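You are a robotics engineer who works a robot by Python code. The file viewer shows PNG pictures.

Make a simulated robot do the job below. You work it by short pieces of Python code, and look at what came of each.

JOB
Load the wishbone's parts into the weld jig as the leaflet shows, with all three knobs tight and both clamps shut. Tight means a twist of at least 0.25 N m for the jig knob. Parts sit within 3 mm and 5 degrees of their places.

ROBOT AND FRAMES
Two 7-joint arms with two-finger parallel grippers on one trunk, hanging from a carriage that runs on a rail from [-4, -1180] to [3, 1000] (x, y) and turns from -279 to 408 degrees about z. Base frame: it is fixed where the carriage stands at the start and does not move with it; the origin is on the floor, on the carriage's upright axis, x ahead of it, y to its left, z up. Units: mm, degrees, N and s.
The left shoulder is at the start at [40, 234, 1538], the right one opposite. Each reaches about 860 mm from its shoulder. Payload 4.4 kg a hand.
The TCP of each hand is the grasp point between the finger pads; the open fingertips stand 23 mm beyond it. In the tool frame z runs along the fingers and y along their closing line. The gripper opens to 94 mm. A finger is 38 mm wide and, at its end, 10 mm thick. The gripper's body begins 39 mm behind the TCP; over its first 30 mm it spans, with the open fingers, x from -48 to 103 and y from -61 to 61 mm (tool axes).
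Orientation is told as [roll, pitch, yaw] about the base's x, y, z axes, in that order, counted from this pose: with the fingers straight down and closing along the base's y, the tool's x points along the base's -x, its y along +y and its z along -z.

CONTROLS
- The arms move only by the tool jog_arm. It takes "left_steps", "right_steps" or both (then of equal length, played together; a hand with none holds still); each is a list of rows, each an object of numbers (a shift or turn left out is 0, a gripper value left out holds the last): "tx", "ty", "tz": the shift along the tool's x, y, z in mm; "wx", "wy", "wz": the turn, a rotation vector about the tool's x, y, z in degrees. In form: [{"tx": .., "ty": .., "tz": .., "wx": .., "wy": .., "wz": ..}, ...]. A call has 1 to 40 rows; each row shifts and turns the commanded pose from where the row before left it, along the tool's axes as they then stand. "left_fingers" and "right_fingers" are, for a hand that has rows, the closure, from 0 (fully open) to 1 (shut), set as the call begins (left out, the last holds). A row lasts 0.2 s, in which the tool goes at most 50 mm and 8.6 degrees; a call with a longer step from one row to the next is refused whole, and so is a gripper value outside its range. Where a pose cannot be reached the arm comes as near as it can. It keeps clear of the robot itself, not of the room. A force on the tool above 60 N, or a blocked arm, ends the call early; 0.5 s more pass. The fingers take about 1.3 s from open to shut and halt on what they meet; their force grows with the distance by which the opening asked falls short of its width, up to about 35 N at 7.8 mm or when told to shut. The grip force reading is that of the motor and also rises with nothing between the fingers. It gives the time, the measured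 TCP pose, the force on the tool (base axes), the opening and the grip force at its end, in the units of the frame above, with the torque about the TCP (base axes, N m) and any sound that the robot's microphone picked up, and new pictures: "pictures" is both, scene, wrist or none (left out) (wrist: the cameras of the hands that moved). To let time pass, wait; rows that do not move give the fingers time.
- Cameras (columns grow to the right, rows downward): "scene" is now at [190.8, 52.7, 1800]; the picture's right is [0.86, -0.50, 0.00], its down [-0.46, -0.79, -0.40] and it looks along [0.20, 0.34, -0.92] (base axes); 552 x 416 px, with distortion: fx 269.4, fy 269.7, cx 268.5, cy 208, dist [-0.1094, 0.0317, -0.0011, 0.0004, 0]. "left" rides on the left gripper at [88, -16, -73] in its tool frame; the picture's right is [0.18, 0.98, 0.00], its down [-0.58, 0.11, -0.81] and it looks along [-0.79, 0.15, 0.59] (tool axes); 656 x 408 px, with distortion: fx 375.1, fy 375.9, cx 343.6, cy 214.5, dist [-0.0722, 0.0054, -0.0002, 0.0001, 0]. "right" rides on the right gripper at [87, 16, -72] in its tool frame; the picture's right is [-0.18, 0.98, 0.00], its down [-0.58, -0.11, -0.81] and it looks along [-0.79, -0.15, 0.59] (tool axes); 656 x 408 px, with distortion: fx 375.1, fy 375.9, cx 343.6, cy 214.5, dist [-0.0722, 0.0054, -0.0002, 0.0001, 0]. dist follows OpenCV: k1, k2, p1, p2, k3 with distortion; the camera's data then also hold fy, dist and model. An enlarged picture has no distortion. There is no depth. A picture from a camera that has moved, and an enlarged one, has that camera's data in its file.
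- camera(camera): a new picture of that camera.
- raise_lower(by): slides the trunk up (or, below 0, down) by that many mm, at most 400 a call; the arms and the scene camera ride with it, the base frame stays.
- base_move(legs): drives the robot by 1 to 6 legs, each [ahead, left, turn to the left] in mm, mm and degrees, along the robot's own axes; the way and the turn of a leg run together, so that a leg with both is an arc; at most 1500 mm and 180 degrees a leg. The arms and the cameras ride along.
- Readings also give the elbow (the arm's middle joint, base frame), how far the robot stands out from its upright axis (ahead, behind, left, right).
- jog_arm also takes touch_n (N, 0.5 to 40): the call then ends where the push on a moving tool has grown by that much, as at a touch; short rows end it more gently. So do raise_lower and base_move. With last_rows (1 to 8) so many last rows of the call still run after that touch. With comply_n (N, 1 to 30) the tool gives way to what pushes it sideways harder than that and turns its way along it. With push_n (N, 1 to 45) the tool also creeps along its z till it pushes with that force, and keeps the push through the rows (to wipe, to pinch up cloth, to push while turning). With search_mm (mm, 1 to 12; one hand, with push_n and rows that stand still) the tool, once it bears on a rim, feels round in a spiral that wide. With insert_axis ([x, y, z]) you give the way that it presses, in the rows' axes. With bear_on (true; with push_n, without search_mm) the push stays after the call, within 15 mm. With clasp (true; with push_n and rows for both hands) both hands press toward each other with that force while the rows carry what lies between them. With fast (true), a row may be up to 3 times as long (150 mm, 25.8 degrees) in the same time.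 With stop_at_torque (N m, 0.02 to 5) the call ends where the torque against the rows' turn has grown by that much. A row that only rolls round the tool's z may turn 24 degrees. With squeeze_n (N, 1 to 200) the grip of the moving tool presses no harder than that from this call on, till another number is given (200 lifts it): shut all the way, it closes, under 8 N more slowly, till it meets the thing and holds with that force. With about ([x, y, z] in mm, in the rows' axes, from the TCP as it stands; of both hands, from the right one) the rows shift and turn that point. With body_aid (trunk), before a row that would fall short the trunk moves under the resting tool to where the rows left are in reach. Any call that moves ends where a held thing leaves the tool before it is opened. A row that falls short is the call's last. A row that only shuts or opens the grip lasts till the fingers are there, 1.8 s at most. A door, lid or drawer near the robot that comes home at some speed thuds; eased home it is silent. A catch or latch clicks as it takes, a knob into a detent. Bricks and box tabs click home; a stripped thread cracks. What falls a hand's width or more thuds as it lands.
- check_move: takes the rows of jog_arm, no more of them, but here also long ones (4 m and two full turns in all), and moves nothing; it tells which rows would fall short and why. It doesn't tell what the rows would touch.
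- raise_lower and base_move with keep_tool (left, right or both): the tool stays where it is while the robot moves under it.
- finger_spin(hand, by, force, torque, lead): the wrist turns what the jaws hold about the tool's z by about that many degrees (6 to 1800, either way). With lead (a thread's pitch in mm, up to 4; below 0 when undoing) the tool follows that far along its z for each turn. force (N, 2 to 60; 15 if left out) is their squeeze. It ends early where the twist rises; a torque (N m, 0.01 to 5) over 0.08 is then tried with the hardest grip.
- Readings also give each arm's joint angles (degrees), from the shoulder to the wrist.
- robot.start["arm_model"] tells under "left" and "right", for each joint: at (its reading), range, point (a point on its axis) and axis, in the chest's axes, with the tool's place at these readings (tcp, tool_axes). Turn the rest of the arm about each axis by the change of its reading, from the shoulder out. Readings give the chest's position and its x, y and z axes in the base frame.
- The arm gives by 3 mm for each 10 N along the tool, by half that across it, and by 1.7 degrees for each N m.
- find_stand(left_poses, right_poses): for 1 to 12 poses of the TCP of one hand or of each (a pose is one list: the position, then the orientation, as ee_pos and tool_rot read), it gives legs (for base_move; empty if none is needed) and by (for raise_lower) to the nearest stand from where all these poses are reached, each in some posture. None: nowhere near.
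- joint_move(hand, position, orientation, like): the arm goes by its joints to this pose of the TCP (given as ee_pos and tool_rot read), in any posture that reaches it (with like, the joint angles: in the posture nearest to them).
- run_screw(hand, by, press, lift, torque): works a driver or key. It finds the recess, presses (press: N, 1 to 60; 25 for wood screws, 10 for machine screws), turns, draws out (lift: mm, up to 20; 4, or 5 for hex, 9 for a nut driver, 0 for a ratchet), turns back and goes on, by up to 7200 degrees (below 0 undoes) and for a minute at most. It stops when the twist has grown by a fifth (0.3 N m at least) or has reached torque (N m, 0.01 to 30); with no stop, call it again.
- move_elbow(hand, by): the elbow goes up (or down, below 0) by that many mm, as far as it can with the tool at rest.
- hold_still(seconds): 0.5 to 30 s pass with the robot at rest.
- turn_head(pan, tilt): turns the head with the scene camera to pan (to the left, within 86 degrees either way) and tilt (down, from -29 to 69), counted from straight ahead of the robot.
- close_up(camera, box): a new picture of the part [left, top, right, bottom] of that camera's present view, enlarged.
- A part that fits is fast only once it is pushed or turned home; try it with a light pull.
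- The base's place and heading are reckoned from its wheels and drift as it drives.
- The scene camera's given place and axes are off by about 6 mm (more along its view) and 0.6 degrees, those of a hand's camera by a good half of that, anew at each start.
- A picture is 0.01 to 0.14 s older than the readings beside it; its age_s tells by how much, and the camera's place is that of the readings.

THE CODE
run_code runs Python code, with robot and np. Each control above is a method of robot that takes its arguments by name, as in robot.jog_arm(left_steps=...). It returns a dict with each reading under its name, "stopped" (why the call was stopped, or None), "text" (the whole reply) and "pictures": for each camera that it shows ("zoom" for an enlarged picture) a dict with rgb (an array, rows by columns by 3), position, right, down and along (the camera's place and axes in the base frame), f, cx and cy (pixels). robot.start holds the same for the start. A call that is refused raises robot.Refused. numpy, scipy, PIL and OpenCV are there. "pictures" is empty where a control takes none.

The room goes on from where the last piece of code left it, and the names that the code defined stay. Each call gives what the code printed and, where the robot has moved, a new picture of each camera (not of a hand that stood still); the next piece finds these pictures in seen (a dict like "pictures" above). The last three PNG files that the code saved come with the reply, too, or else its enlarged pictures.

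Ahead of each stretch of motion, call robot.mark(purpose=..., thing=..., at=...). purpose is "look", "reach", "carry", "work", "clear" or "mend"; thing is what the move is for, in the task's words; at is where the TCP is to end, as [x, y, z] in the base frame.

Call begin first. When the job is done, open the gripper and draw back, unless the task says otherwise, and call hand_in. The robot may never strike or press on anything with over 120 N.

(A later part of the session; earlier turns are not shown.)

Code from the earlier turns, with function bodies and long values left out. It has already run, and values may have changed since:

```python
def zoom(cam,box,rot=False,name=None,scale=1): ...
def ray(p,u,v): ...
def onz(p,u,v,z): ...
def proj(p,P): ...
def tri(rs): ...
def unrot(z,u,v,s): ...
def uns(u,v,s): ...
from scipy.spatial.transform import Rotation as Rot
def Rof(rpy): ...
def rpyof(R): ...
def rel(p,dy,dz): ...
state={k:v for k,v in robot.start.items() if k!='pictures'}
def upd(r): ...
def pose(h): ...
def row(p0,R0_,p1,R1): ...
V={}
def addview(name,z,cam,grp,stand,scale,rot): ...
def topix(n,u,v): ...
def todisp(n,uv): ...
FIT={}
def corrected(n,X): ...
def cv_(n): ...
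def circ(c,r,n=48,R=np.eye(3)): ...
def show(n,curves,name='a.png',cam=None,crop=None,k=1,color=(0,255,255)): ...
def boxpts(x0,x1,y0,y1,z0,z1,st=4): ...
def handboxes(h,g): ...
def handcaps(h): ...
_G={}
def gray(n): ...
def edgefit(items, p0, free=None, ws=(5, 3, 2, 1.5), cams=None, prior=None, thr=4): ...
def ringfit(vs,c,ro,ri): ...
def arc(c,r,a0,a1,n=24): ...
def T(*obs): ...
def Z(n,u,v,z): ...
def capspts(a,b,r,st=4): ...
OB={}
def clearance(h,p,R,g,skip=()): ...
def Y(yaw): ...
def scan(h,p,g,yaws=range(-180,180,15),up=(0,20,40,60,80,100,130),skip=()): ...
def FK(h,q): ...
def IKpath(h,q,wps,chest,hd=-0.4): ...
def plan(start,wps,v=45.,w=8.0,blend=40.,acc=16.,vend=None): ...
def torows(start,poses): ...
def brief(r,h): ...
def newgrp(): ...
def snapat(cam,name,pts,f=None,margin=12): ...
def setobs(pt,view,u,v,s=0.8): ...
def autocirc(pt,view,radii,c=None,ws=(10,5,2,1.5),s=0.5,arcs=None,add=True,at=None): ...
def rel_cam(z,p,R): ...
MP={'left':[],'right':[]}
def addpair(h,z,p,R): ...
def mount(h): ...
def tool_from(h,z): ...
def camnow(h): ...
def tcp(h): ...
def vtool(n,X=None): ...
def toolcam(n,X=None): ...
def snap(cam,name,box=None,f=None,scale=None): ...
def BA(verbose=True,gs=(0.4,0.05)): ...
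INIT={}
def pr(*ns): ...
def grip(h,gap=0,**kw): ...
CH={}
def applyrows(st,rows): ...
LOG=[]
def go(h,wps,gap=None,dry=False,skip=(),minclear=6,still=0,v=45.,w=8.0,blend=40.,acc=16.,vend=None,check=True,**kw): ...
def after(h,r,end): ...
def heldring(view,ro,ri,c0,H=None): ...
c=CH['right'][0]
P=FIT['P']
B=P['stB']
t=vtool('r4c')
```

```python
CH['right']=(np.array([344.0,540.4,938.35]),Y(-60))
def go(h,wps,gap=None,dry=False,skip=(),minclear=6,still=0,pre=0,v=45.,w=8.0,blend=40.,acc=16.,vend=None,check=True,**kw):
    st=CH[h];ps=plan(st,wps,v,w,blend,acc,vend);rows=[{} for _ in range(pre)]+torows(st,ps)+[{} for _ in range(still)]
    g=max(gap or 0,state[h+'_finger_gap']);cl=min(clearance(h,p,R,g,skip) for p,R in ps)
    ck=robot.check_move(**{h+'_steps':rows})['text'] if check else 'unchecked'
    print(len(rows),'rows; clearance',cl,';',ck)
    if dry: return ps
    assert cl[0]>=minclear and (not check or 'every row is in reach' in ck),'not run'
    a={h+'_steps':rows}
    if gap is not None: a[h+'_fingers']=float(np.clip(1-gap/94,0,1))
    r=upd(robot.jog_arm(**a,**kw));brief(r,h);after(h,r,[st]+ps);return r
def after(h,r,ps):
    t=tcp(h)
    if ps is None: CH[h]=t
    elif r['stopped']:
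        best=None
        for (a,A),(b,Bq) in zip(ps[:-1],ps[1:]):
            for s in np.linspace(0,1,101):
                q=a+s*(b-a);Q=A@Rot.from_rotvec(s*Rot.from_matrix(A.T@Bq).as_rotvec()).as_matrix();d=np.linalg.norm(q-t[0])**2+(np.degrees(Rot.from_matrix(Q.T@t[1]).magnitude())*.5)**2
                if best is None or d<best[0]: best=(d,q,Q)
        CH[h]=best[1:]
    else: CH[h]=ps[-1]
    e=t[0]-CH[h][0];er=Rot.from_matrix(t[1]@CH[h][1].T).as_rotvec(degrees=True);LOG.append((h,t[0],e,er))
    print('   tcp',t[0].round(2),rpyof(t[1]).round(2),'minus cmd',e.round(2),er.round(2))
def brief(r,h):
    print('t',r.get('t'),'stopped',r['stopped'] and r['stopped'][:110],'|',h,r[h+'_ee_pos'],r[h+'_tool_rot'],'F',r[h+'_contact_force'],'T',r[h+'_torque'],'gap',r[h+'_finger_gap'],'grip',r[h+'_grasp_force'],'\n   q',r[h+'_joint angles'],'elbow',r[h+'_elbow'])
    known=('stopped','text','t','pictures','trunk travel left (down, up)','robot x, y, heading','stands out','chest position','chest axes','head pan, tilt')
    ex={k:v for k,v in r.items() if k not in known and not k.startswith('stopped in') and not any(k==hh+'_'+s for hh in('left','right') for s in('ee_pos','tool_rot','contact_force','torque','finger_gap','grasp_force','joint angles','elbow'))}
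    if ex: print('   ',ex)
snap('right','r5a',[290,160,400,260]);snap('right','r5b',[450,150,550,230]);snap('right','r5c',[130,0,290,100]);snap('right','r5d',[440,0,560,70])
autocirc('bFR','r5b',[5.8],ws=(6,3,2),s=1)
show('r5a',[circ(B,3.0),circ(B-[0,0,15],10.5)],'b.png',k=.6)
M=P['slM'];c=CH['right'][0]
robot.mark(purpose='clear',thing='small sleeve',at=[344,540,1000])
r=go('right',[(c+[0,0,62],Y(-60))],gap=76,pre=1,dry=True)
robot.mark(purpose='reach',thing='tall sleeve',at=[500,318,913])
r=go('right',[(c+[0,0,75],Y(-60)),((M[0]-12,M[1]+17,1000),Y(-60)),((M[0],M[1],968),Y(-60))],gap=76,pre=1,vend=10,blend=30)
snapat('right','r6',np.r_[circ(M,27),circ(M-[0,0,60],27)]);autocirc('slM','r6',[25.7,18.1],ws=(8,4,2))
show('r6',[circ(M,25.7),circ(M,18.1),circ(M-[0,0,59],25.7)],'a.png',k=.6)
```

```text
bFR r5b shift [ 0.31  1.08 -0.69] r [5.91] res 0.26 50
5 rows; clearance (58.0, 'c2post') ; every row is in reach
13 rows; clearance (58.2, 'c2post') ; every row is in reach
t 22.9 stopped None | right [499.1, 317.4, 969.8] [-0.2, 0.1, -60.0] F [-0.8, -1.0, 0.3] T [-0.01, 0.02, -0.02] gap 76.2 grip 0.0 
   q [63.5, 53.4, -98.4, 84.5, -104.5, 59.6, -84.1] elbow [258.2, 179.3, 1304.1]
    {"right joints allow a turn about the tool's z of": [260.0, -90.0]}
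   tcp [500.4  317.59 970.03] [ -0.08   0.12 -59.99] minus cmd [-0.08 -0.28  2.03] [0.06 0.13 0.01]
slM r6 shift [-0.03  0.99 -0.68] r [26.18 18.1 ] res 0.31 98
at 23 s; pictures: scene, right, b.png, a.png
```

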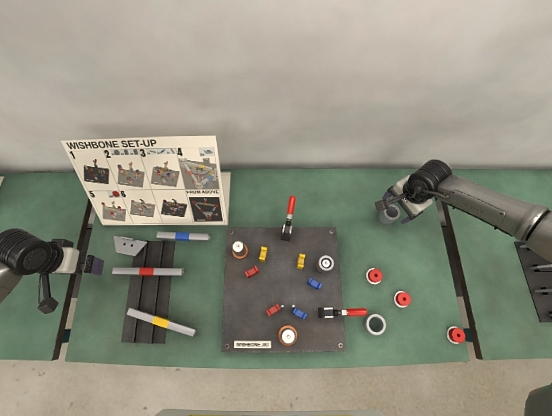

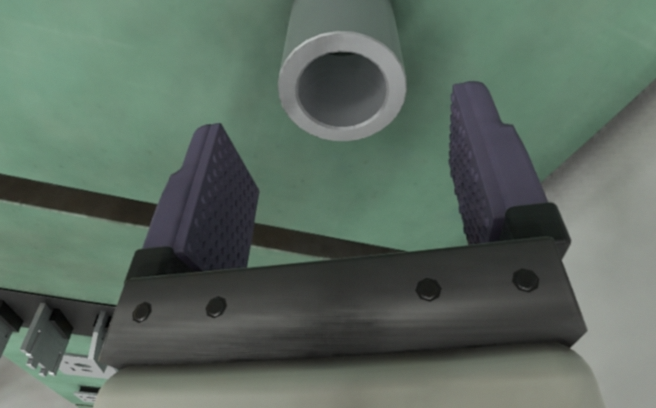

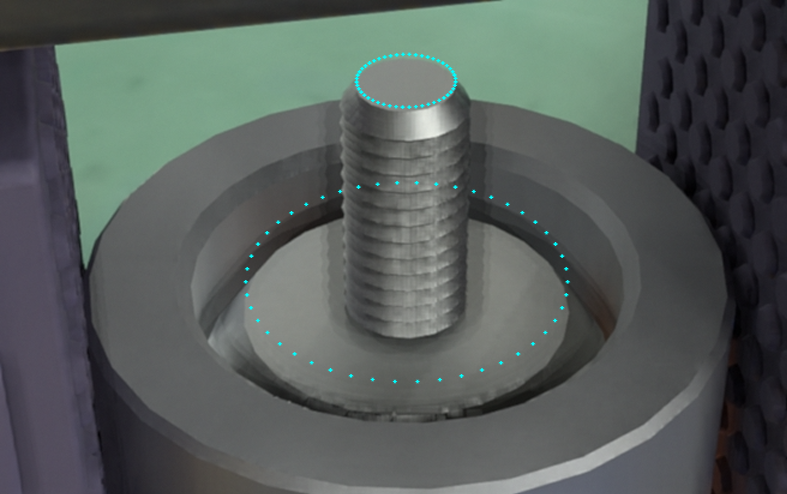

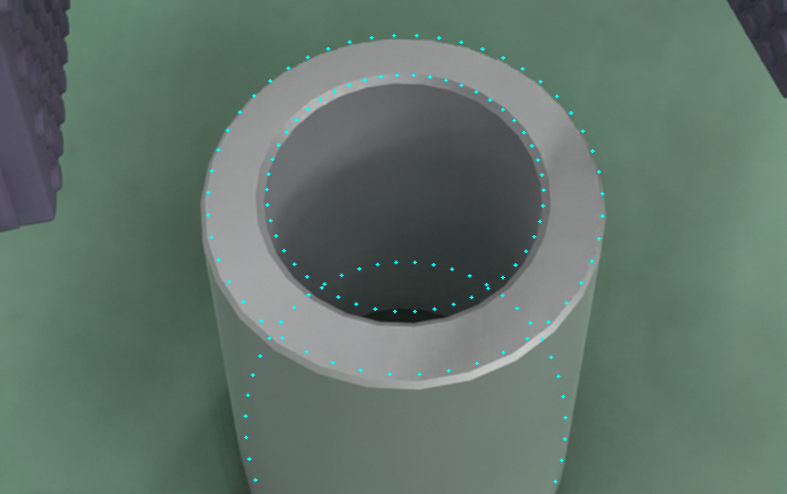

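```python
setobs('stB','r5a',406/.6,81/.6,2)
CH['right']=(CH['right'][0]+[0,0,1.3],CH['right'][1])
tg=M+[-0.1,0.6,-4.5]
r=go('right',[(tg,Y(-60))],v=30,acc=12,vend=8,check=False)
r=grip('right')
snap('right','r7',[190,20,500,270]);p,cs,C=heldring('r7',26,18.3,[0,0,-4.5],58.5);show('r7',cs,'a.png',cam=C,k=.6)
t=tcp('right');print(t[0].round(2),'expected',(t[1].T@(M-t[0])).round(2))
A=P['stA'];c=CH['right'][0]
OB['slB_']=capspts((343.9,540.4,893),(343.9,540.4,940),21)
wps=[(c+[0,0,60],Y(-60)),((365,540,1035),Y(-60)),((340,650,1035),Y(-60)),((A[0]-8,A[1]-20,1027),Y(-60)),((A[0],A[1],1023),Y(-60))]
ps=go('right',wps,dry=True,vend=10)
for p_,R_ in ps: print(p_.round(0),clearance('right',p_,R_,52))
```

```text
5 rows; clearance (125.7, 'wall') ; unchecked
t 24.4 stopped None | right [500.7, 317.7, 913.8] [-0.2, 0.1, -60.0] F [0.9, 0.5, 0.3] T [-0.01, -0.02, 0.02] gap 76.2 grip 0.2 
   q [58.5, 48.7, -98.7, 76.1, -104.9, 54.4, -86.6] elbow [268.2, 199.1, 1273.2]
    {"right joints allow a turn about the tool's z of": [260.0, -80.0]}
   tcp [499.62 316.94 914.95] [ -0.08   0.1  -59.99] minus cmd [-0.77 -1.53  1.41] [0.05 0.12 0.01]
t 26.0 stopped None | right [500.4, 317.7, 913.7] [-0.1, 0.1, -60.0] F [0.5, 0.5, 0.4] T [0.0, 0.02, -0.01] gap 50.4 grip 35.0 
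   q [58.5, 48.8, -98.7, 76.2, -105.0, 54.3, -86.5] elbow [268.2, 199.1, 1273.2]
    {'left_mean force': [0.05, -0.04, 0.04], 'right_mean force': [0.33, 0.01, 0.04], "right joints allow a turn about the tool's z of": [260.0, -80.0]}
held [ 0.75 -0.02 -4.08 -0.05  0.16 -0.23 -0.35] 0.25286835909322963 108
[499.47 317.02 914.86] expected [ 0.23  1.31 -3.18]
17 rows; clearance (39.9, 'c1pad') ; every row is in reach
[500. 318. 924.] (125.7, 'wall')
[500. 319. 949.] (125.9, 'wall')
[491. 334. 976.] (135.1, 'wall')
[470. 368. 987.] (133.2, 'slB_')
[449. 403. 997.] (117.5, 'slB_')
[ 427.  438. 1007.] (98.6, 'slB_')
[ 406.  473. 1017.] (67.3, 'slB_')
[ 384.  509. 1026.] (48.8, 'slB_')
[ 366.  546. 1033.] (49.3, 'slB_')
[ 355.  586. 1035.] (52.5, 'c1pad')
[ 346.  627. 1035.] (39.8, 'c1pad')
[ 349.  667. 1034.] (39.5, 'c1pad')
[ 362.  707. 1031.] (59.6, 'c1pad')
[ 375.  739. 1029.] (73.9, 'c1pad')
[ 384.  763. 1027.] (85.1, 'c1pad')
[ 390.  778. 1024.] (92.1, 'c1pad')
[ 393.  784. 1023.] (95.3, 'c1pad')
at 26 s; pictures: scene, right, a.png
```

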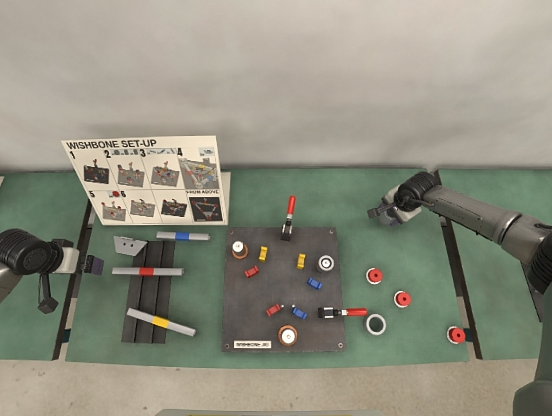

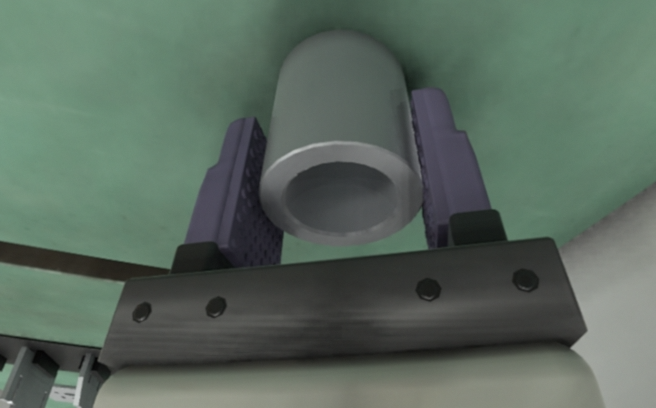

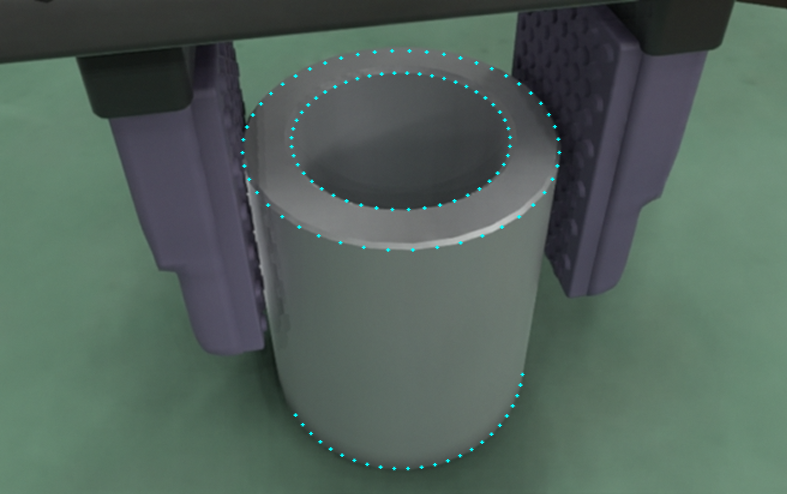

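```python
def fused(h,z):
    a=tool_from(h,z);b=pose(h);return (a[0]+b[0])/2,Rot.from_matrix(np.array([a[1],b[1]])).mean().as_matrix()
def tcp(h): return fused(h,camnow(h))
def snap(cam,name,box=None,f=None,scale=None):
    z=dict(robot.close_up(camera=cam,box=[float(b) for b in box])['pictures']['zoom'] if box is not None else robot.camera(camera=cam)['pictures'][cam])
    g=cam[0]+'%.1f_%.1f_%.1f'%tuple(z['position'])
    if cam!='scene':
        addpair(cam,z,*pose(cam));p,R=fused(cam,z);t,Rm=mount(cam);Rc=R@Rm;z.update(position=p+R@t,right=Rc[:,0],down=Rc[:,1],along=Rc[:,2])
    addview(name,z,cam,g,1,scale or (1324/552 if cam=='scene' else 2),cam!='scene');_G.pop(name,None)
    if cam!='scene': V[name]['gap']=state[cam+'_finger_gap']
    if f: show(name,[],f,cam=z)
    return z
print(np.array([t for t,_ in MP['right']]).round(1))
robot.mark(purpose='carry',thing='tall sleeve',at=[393,784,943])
r=go('right',wps,vend=10,check=False)
snap('right','r8',None);snap('right','r8c',[265,0,425,110])
cs=[circ([A[0],A[1],888.3],24.3),circ([A[0],A[1],888.3],17.5),circ(A-[0,0,17.5],14.5)]
show('r8c',cs,'a.png',k=.7);show('r8',[[P[k]] for k in P],'b.png')
```

```text
[[ 87.1  15.6 -74.4]
 [ 86.7  16.5 -73.9]
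 [ 86.2  15.5 -73.7]
 [ 87.5  15.4 -72.2]
 [ 86.9  15.  -71.8]
 [ 87.3  15.2 -73.2]
 [ 87.9  16.6 -72.5]
 [ 86.5  16.9 -73.1]
 [ 86.9  14.3 -74.1]
 [ 86.9  14.4 -74.2]]
17 rows; clearance (39.9, 'c1pad') ; unchecked
t 28.0 stopped stopped in row 8 (right hand): the held thing left the tool; the commanded pose is now the measured one | right [421.9, 446.2, 1008.3] [-0.1, -0.2, -60.1] F [-2.0, 0.3, 0.6] T [-0.02, 0.0, -0.03] gap 0.0 grip 26.3 
   q [64.1, 51.1, -99.5, 110.0, -117.1, 69.0, -54.9] elbow [269.1, 187.9, 1298.6]
    {"right joints allow a turn about the tool's z of": [270.0, -120.0]}
   tcp [ 421.69  445.88 1007.79] [ -0.17  -0.21 -60.08] minus cmd [-0.83  0.   -1.1 ] [-0.27  0.04 -0.08]
at 28 s; pictures: scene, right, a.png, b.png
```

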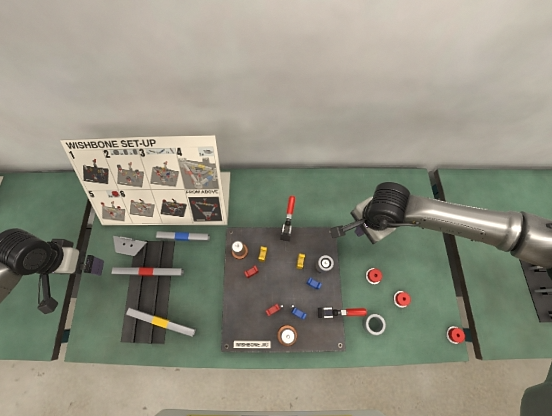

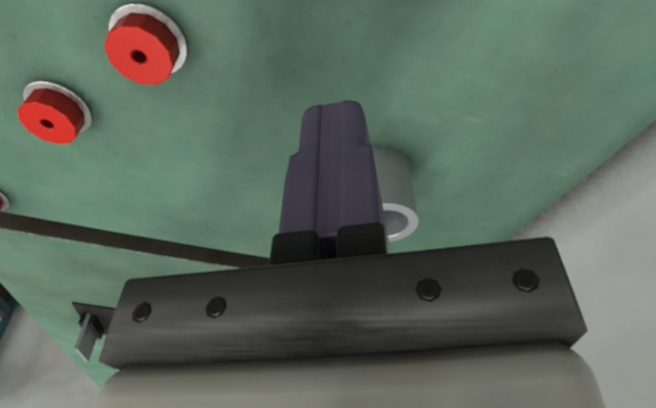

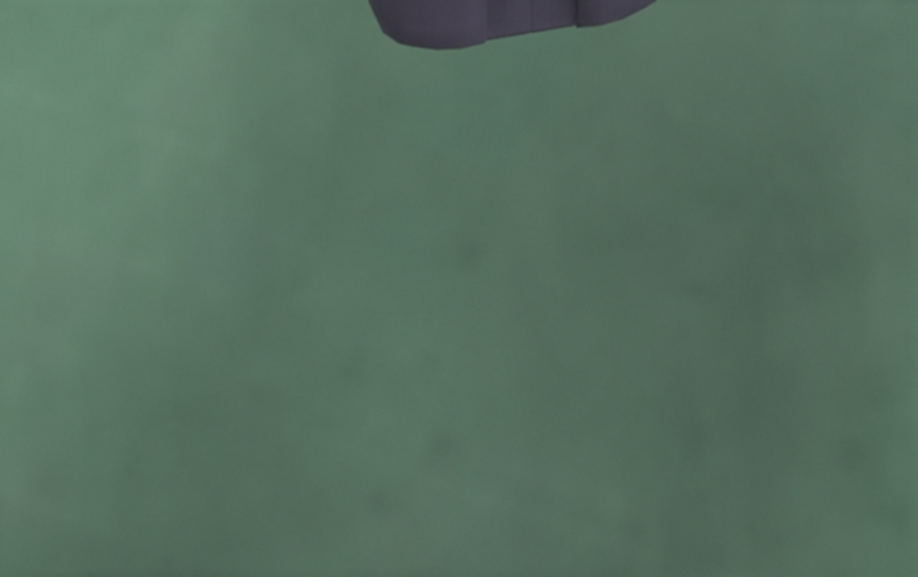

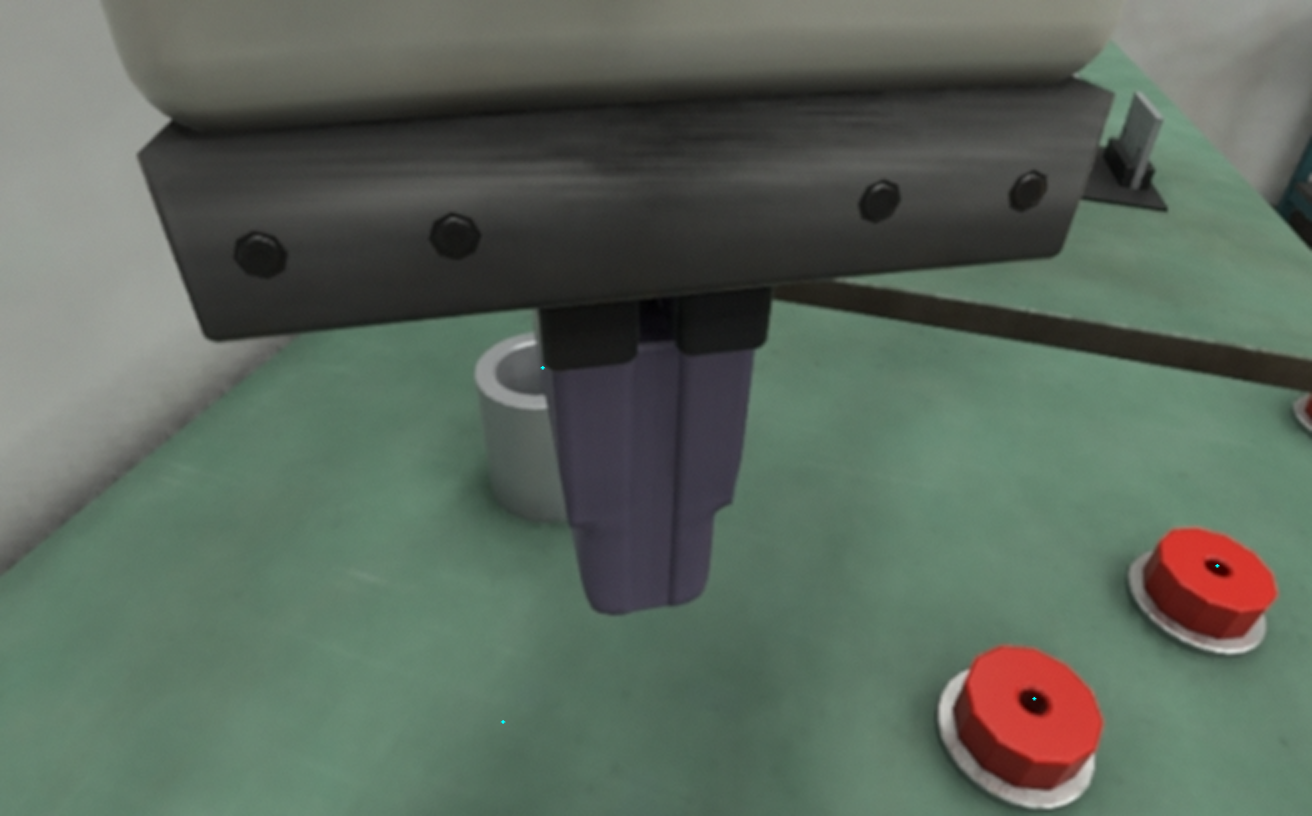

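```python
print(r['text'])
snapat('right','r8a',np.r_[circ(M,30),circ(M-[0,0,60],30)],margin=15)
show('r8a',[circ(M,25.7),circ(M,18.1),circ(M-[0,0,59],25.7)],'a.png',k=.7)
z=snapat('scene','s8',np.r_[circ(M,40),circ(M-[0,0,60],40)],margin=15)
show('s8',[circ(M,25.7),circ(M,18.1)],'b.png',k=.5)
```

```text
t: 28.0
left_ee_pos: [316.2, 1175.3, 1042.7]
left_tool_rot: [0.1, 0.0, -0.4]
left_contact_force: [-1.4, 0.8, -0.1]
left_torque: [-0.02, 0.01, -0.03]
left_finger_gap: 94.3
left_grasp_force: 0.0
left_joint angles: [-24.7, 66.4, 4.3, 116.3, 60.7, -81.0, 22.6]
left_elbow: [13.0, 1275.7, 1269.1]
right_ee_pos: [421.9, 446.2, 1008.3]
right_tool_rot: [-0.1, -0.2, -60.1]
right_contact_force: [-2.0, 0.3, 0.6]
right_torque: [-0.02, 0.0, -0.03]
right_finger_gap: 0.0
right_grasp_force: 26.3
right_joint angles: [64.1, 51.1, -99.5, 110.0, -117.1, 69.0, -54.9]
right_elbow: [269.1, 187.9, 1298.6]
right joints allow a turn about the tool's z of: [270.0, -120.0]
trunk travel left (down, up): [-554.0, 216.0]
robot x, y, heading: [6.8, 698.9, -0.4]
stands out: [475.0, 94.0, 658.0, 580.0]
chest position: [2.6, 696.9, 1417.1]
chest axes: [[1.0, -0.007, -0.0001], [0.007, 1.0, 0.0], [0.0001, 0.0, 1.0]]
head pan, tilt: [-0.1, 68.7]
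stopped in row 8 (right hand): the held thing left the tool; the commanded pose is now the measured one
at 28 s; pictures: a.png, b.png
```

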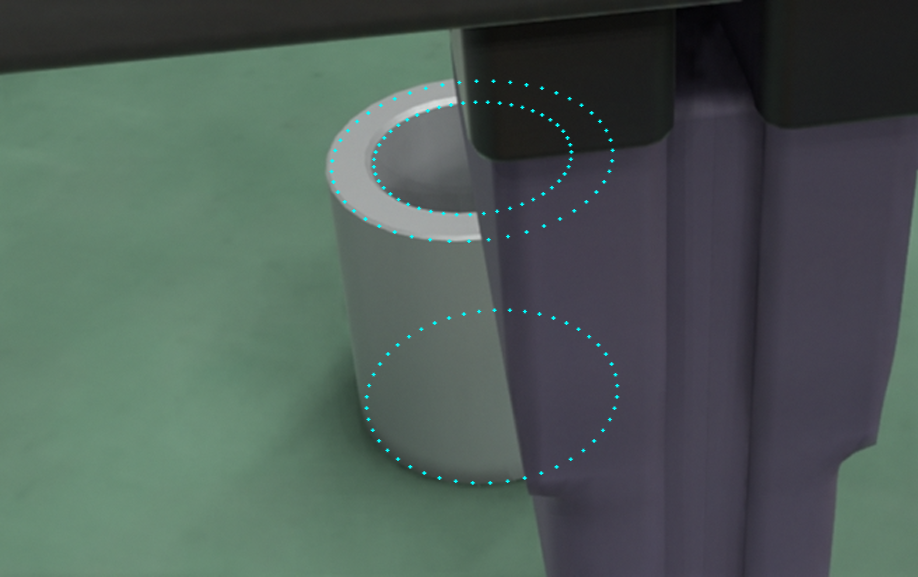

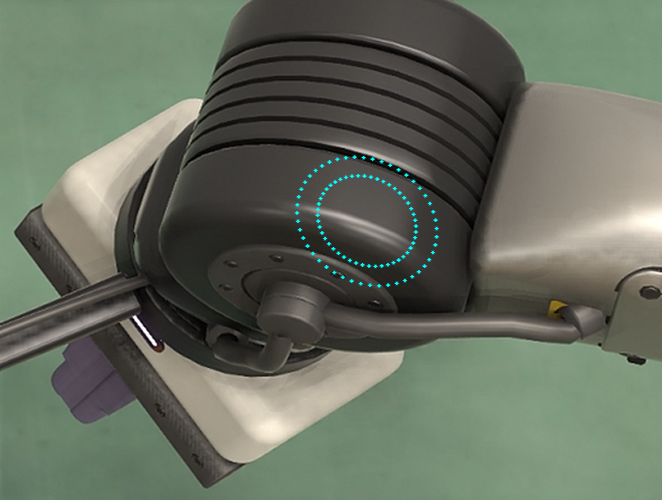

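```python
CH['right']=tcp('right')
M2=M+[0.8,0.4,0];yw=-67
tg=M2+[0,0,-17]
robot.mark(purpose='mend',thing='tall sleeve',at=tg.round(0).tolist())
r=go('right',[((M2[0]-14,M2[1]+22,1000),Y(yw)),((M2[0],M2[1],975),Y(yw)),((M2[0],M2[1],955),Y(yw))],gap=76,v=32,vend=12,blend=30,check=False)
snapat('right','r9',np.r_[circ(M,27),circ(M-[0,0,60],27)]);p=autocirc('slM','r9',[26,18.2],c=M2,ws=(8,4,2),add=False)
show('r9',[circ(M2,25.7),circ(M2,18.1),circ(M2-[0,0,59],25.7)],'a.png',k=.6)
```

```text
8 rows; clearance (100.4, 'slB_') ; unchecked
t 29.9 stopped None | right [501.5, 317.7, 955.3] [0.3, -0.1, -67.2] F [-0.5, -0.1, 0.0] T [-0.02, 0.03, 0.02] gap 76.3 grip 0.1 
   q [62.1, 52.2, -98.3, 82.6, -105.1, 58.1, -77.3] elbow [264.7, 186.0, 1293.9]
    {"right joints allow a turn about the tool's z of": [250.0, -90.0]}
   tcp [500.88 318.23 955.06] [  0.18  -0.13 -67.16] minus cmd [-0.4  -0.04  0.06] [-0.04 -0.22 -0.16]
slM r9 shift [-1.8   0.08 -0.38] r [26.06 18.04] res 0.33 98
at 30 s; pictures: scene, right, a.png
```

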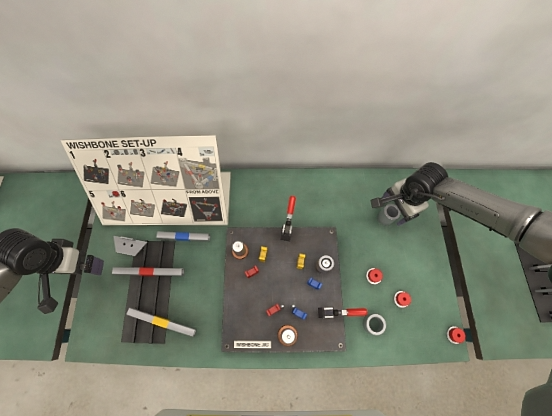

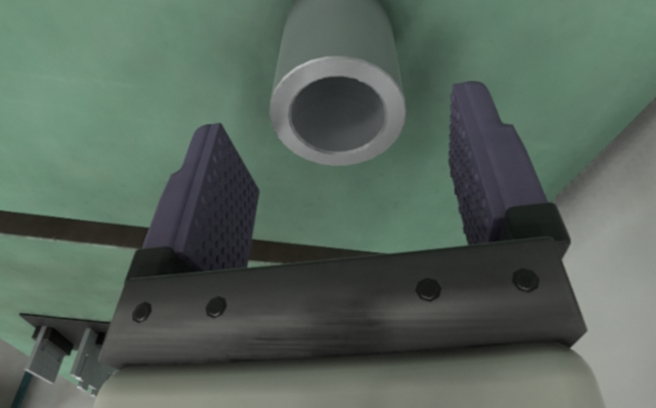

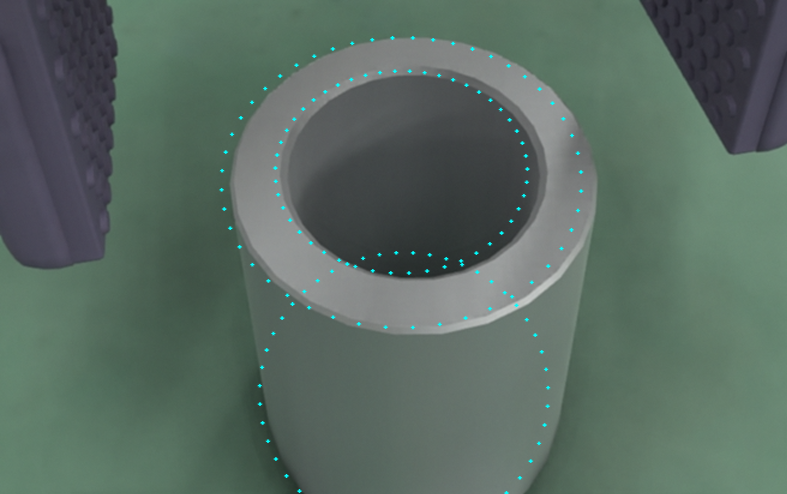

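```python
tg=np.array([p[0]+0.4,p[1]-0.3,901.])
r=go('right',[(tg,Y(yw))],v=25,acc=12,vend=8,check=False)
r=grip('right')
snap('right','r10',[190,30,500,290])
robot.mark(purpose='carry',thing='tall sleeve',at=[393,784,930])
r=go('right',[(tg+[0,0,14],Y(yw))],v=5,acc=3,check=False)
snap('right','r11',[190,30,500,290])
for v in('r10','r11'): q,cs,C=heldring(v,26,18.3,[0,0,-17],58.5)
show('r11',cs,'a.png',cam=C,k=.6)
```

```text
5 rows; clearance (125.0, 'wall') ; unchecked
t 31.2 stopped None | right [499.2, 319.4, 901.4] [0.3, -0.1, -67.1] F [0.5, -0.4, -0.5] T [0.02, 0.02, -0.02] gap 76.3 grip 0.1 
   q [57.2, 47.7, -98.5, 74.3, -105.4, 53.0, -79.8] elbow [268.4, 205.9, 1263.8]
    {"right joints allow a turn about the tool's z of": [260.0, -90.0]}
   tcp [498.88 319.37 901.21] [  0.23  -0.09 -67.05] minus cmd [-1.01  1.32  0.21] [ 0.01 -0.25 -0.05]
t 32.5 stopped None | right [499.3, 319.3, 901.2] [0.1, -0.1, -66.9] F [0.2, 0.0, 0.0] T [-0.08, -0.02, 0.03] gap 51.2 grip 34.8 
   q [57.2, 47.6, -98.5, 74.2, -105.3, 53.2, -80.0] elbow [268.4, 205.9, 1263.8]
    {'left_mean force': [-0.03, -0.2, 0.3], 'right_mean force': [0.27, 0.31, -0.1], "right joints allow a turn about the tool's z of": [260.0, -90.0]}
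4 rows; clearance (126.3, 'wall') ; unchecked
t 33.9 stopped None | right [498.7, 319.2, 913.4] [0.1, -0.1, -66.9] F [-0.2, -1.3, -5.3] T [0.01, -0.01, 0.0] gap 51.2 grip 34.8 
   q [58.4, 48.9, -98.3, 76.8, -105.6, 54.6, -78.9] elbow [266.7, 199.9, 1273.0]
    {"right joints allow a turn about the tool's z of": [260.0, -90.0]}
   tcp [499.43 319.93 913.12] [  0.04  -0.09 -66.96] minus cmd [-0.45  1.88 -1.88] [-0.07 -0.08  0.04]
held [ -0.87  -0.18 -17.34  -0.04   0.67  -0.05  -0.29] 0.245083816470187 87
held [ -0.66  -0.08 -17.38  -0.1    0.68  -0.01  -0.3 ] 0.27324529784332896 89
at 34 s; pictures: scene, right, a.png
```

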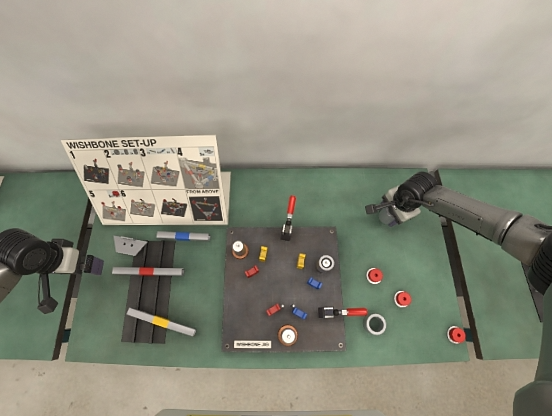

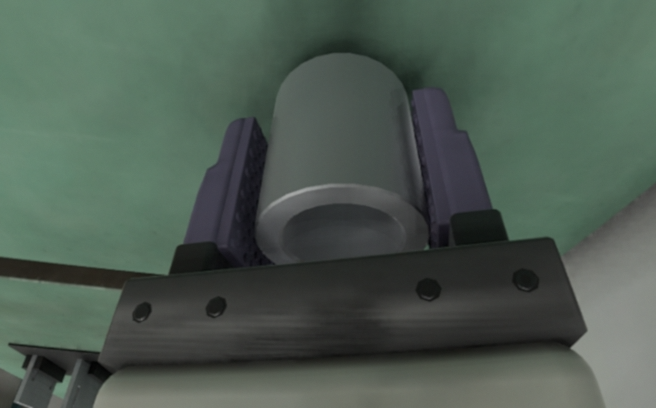

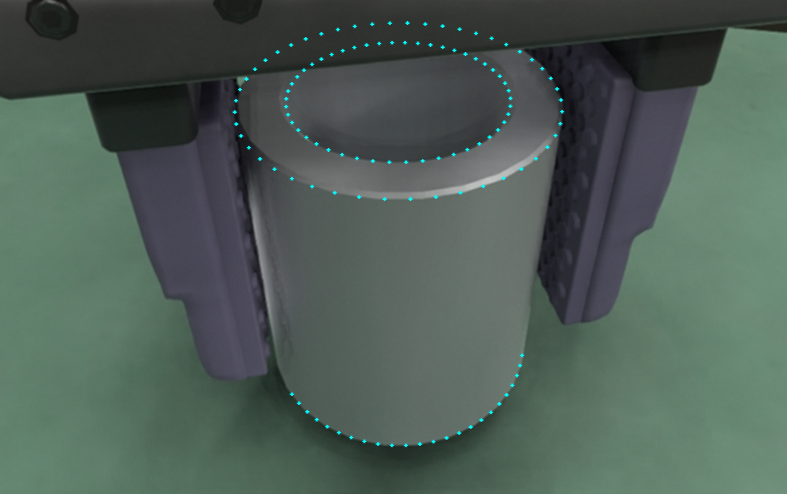

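```python
CH['right']=(CH['right'][0]+[-.5,1.2,0],CH['right'][1]);c=CH['right'][0]
wps=[(c+[0,0,50],Y(yw)),((368,540,1025),Y(yw)),((342,650,1025),Y(yw)),((A[0]-8,A[1]-20,1016),Y(yw)),((A[0],A[1],1012),Y(yw))]
r=go('right',wps,v=36,acc=10,vend=9,check=False)
snap('right','r12',None);snap('right','r12c',[265,0,425,110])
cs=[circ([A[0],A[1],888.3],24.3),circ([A[0],A[1],888.3],17.5),circ(A-[0,0,17.5],14.5)]
show('r12c',cs,'a.png',k=.7);show('r12',[[P[k]] for k in P],'b.png')
```

```text
20 rows; clearance (33.9, 'c1pad') ; unchecked
t 38.2 stopped None | right [392.9, 782.4, 1013.6] [0.1, -0.1, -66.9] F [0.5, 0.1, -4.8] T [-0.02, 0.0, 0.01] gap 51.1 grip 34.3 
   q [60.1, 4.5, -95.8, 91.4, -120.3, 83.5, -23.2] elbow [363.8, 459.9, 1227.9]
    {"right joints allow a turn about the tool's z of": [230.0, -160.0]}
   tcp [ 392.71  782.46 1012.5 ] [  0.05  -0.11 -66.95] minus cmd [ 0.06 -1.19  0.5 ] [-0.08 -0.09  0.05]
at 38 s; pictures: scene, right, a.png, b.png
```

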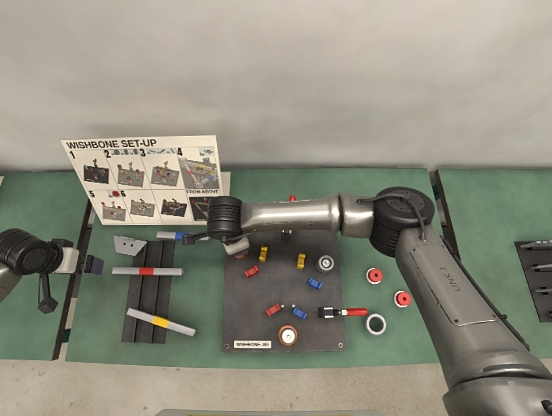

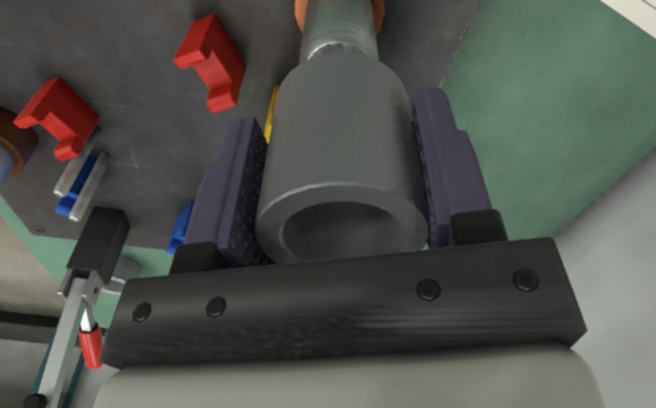

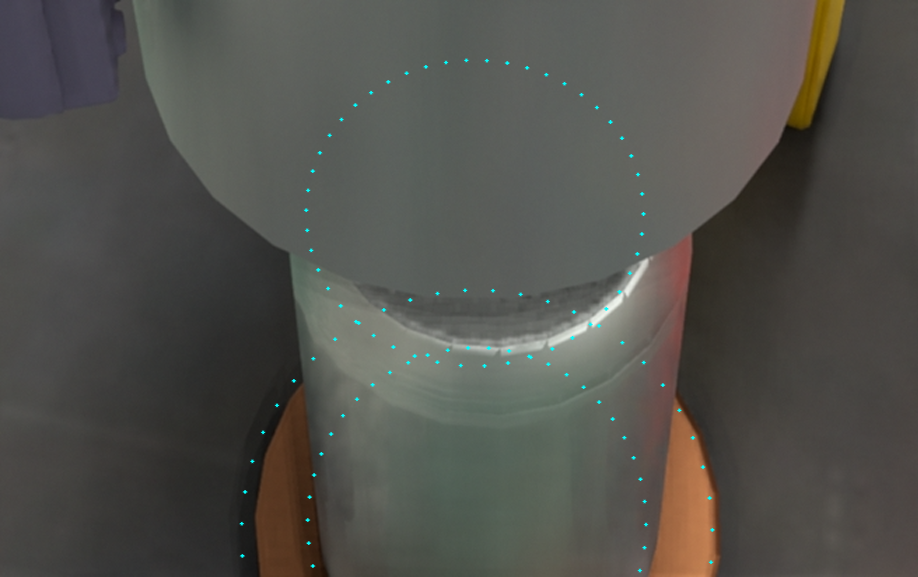

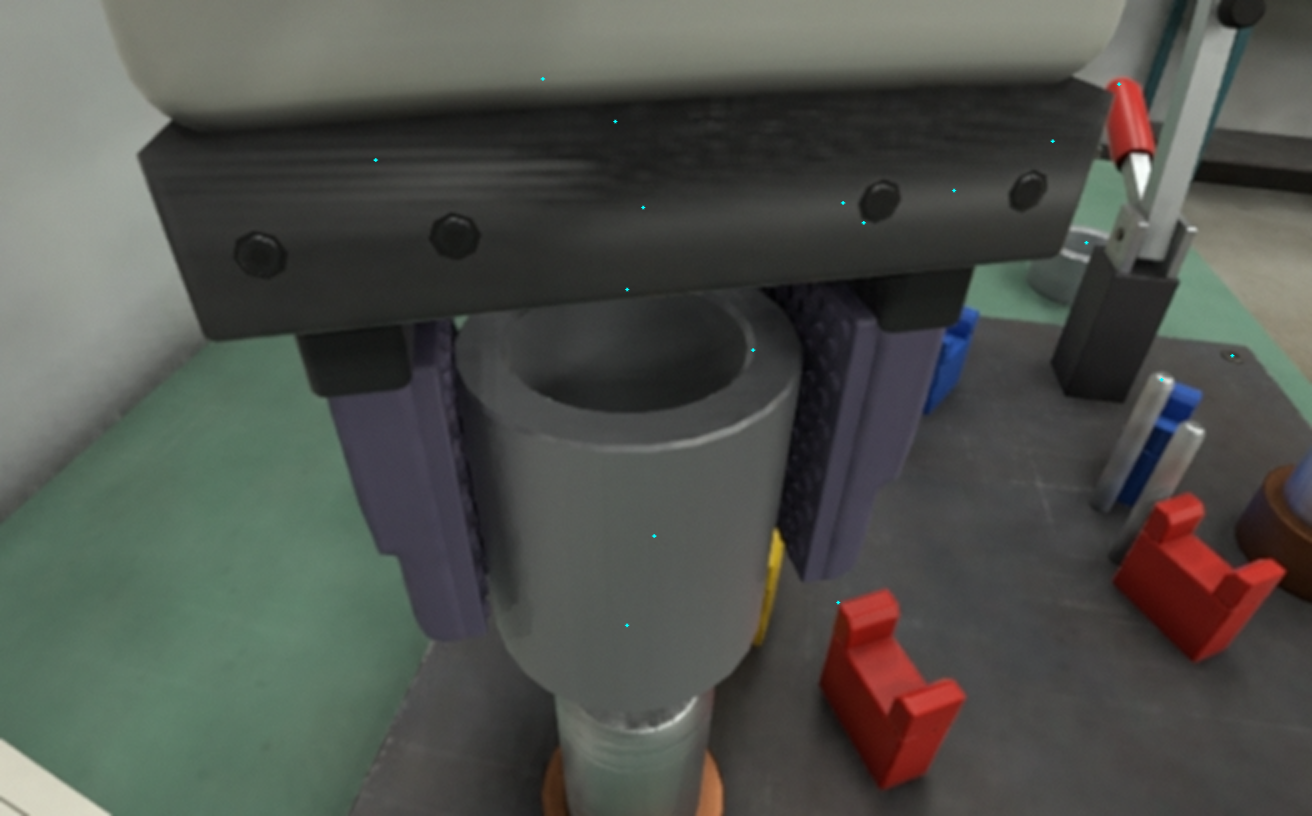

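```python
snap('right','r12a',[20,120,130,250],'a.png')
snap('right','r12b',[190,30,500,290]);q,cs,C=heldring('r12b',26,18.3,[-.7,0,-17.3],58.5)
def postfit(view,c,zc_,rc,zp,rp,az):
    it=[(view,lambda p:arc([p[0],p[1],zp],rp+p[2],az-45,az+45)),(view,lambda p:arc([p[0],p[1],zc_],rc+p[3],az+70,az+115)),(view,lambda p:arc([p[0],p[1],zc_],rc+p[3],az-115,az-70))]
    p,e,k=edgefit(it,[c[0],c[1],0,0],ws=(14,7,3),prior=lambda q:q[2:]*10);print('post',p.round(2),e,k);return p,[f(p) for _,f in it]
pa,cs=postfit('r12c',A,888.3,24.0,A[2]-17.5,14.7,180+yw-10);show('r12c',cs,'b.png',k=.6)
print(vtool('r12c')[0].round(2))
```

```text
held [  0.84   0.14 -18.49  -0.01   0.1   -1.02   0.34] 0.20626870482710055 84
post [391.88 782.93  -1.11  -0.26] 0.4994703650300166 59
[ 392.71  782.46 1012.5 ]
at 38 s; pictures: a.png, b.png
```

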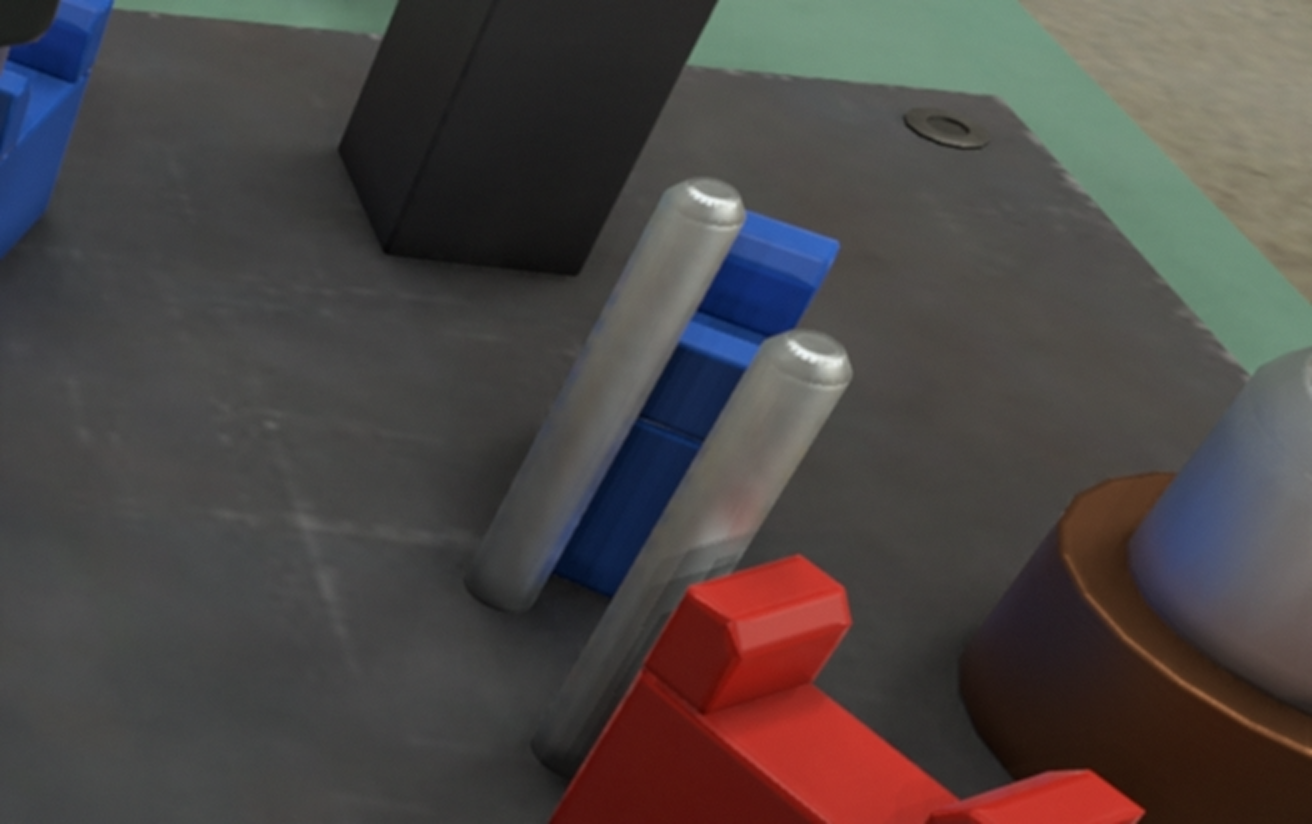

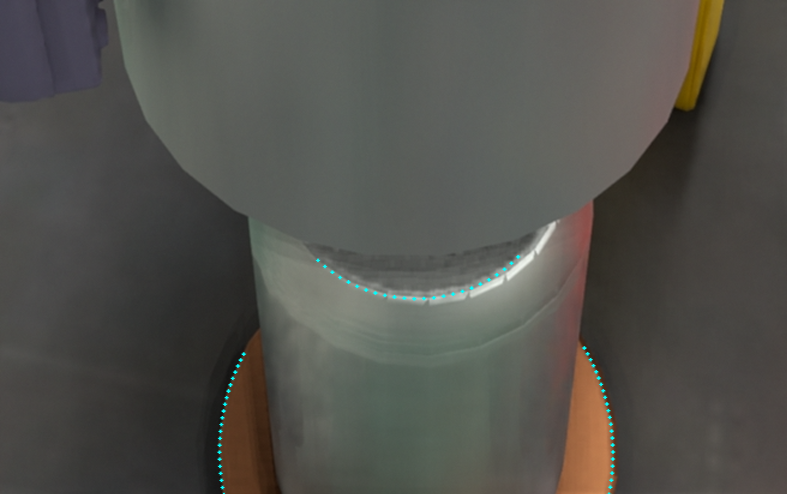

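```python
setobs('pinR','r12a',707,188,2);setobs('bNR','r12a',947,129,2);setobs('pinL','r12a',817,343,2);setobs('pinL','jB1',645,395);INIT['pinL']=[232.6,662.5,940.]
c=CH['right'][0]+[-1.1,0.8,0]
r=go('right',[((c[0],c[1],998),Y(yw)),((c[0],c[1],928),Y(yw))],v=10,acc=10,touch_n=10,check=False)
```

```text
10 rows; clearance (81.9, 'c1post') ; unchecked
t 42.5 stopped stopped in row 10 (right hand): the force on the tool changed by as much as was asked; the commanded pose now  | right [390.6, 784.5, 931.6] [0.1, -0.1, -66.9] F [1.1, 0.0, -5.3] T [-0.02, 0.05, 0.01] gap 51.1 grip 34.3 
   q [54.3, 2.3, -99.9, 80.7, -124.7, 75.3, -27.1] elbow [344.1, 475.9, 1192.6]
    {"right joints allow a turn about the tool's z of": [230.0, -150.0]}
   tcp [390.67 783.49 931.81] [  0.06  -0.09 -66.94] minus cmd [-0.87 -0.95 -0.01] [-0.06 -0.09  0.06]
at 42 s; pictures: scene, right
```

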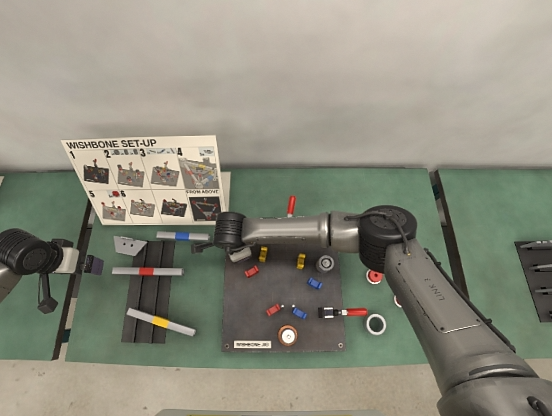

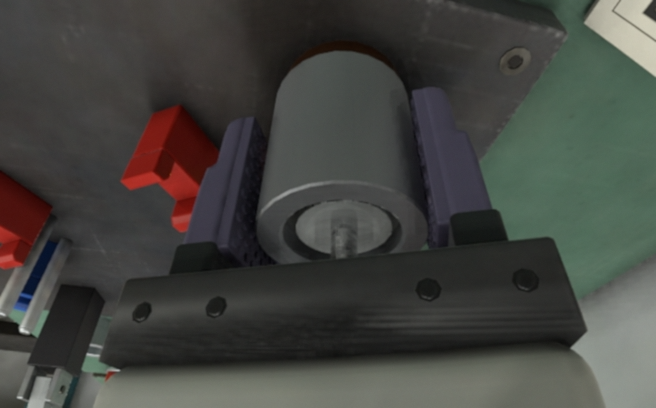

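```python
snap('right','r13a',[470,20,560,100]);autocirc('bFL','r13a',[5.8],ws=(10,5,2),s=1.5)
snap('right','r13b',[0,200,120,350]);snap('right','r13c',[100,90,240,240])
robot.mark(purpose='clear',thing='tall sleeve',at=[391,784,932])
r=grip('right',78)
OB['slA_']=np.r_[capspts((392.3,783.4,890),(392.3,783.4,925),26),capspts((392.3,783.4,940),(392.3,783.4,958),4)]
OB['slB_']=np.r_[capspts((343.9,540.4,893),(343.9,540.4,925),21),capspts((343.9,540.4,940),(343.9,540.4,953),4)]
c=CH['right'][0];Bg=P['slB']
wps=[(c+[0,0,75],Y(yw)),((338,650,1020),Y(-85)),((325,480,1020),Y(-120)),((235,370,985),Y(-148)),((Bg[0],Bg[1],945),Y(-150))]
ps=go('right',wps,dry=True,vend=10,blend=45)
for p_,R_ in ps: print(p_.round(0),rpyof(R_)[2].round(0),clearance('right',p_,R_,78))
```

```text
bFL r13a shift [-0.36  0.07 -0.26] r [5.9] res 0.25 49
t 43.4 stopped None | right [390.6, 784.7, 931.7] [0.1, -0.1, -66.9] F [0.4, 0.5, -1.0] T [0.01, 0.02, -0.02] gap 78.3 grip 0.0 
   q [54.3, 2.3, -99.9, 80.7, -124.7, 75.3, -27.1] elbow [344.1, 475.9, 1192.6]
    {'left_mean force': [0.23, 0.07, -0.2], 'right_mean force': [0.23, -0.05, -1.62], "right joints allow a turn about the tool's z of": [230.0, -150.0]}
18 rows; clearance (12.9, 'slA_') ; every row is in reach
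[392. 784. 943.] -67.0 (12.7, 'slA_')
[392. 784. 969.] -67.0 (18.2, 'slA_')
[ 387.  773. 1001.] -68.0 (32.3, 'slA_')
[ 373.  739. 1011.] -73.0 (32.1, 'slA_')
[ 357.  698. 1015.] -79.0 (38.4, 'c1pad')
[ 343.  658. 1019.] -84.0 (28.1, 'c1pad')
[ 336.  619. 1020.] -91.0 (37.7, 'c1pad')
[ 333.  581. 1020.] -99.0 (48.6, 'slB_')
[ 330.  543. 1020.] -107.0 (46.5, 'slB_')
[ 326.  505. 1020.] -115.0 (49.7, 'c2pad')
[ 314.  470. 1016.] -123.0 (38.6, 'c2h')
[ 291.  439. 1007.] -131.0 (20.2, 'c2h')
[266. 408. 997.] -138.0 (18.0, 'c2h')
[240. 383. 986.] -146.0 (23.9, 'c2h')
[215. 382. 971.] -149.0 (18.3, 'c2h')
[196. 392. 957.] -149.0 (15.9, 'c2h')
[184. 399. 949.] -150.0 (22.4, 'c2h')
[179. 402. 945.] -150.0 (25.2, 'c2h')
at 43 s; pictures: scene, right, 179_zoom.png, 180_zoom.png, 181_zoom.png
```

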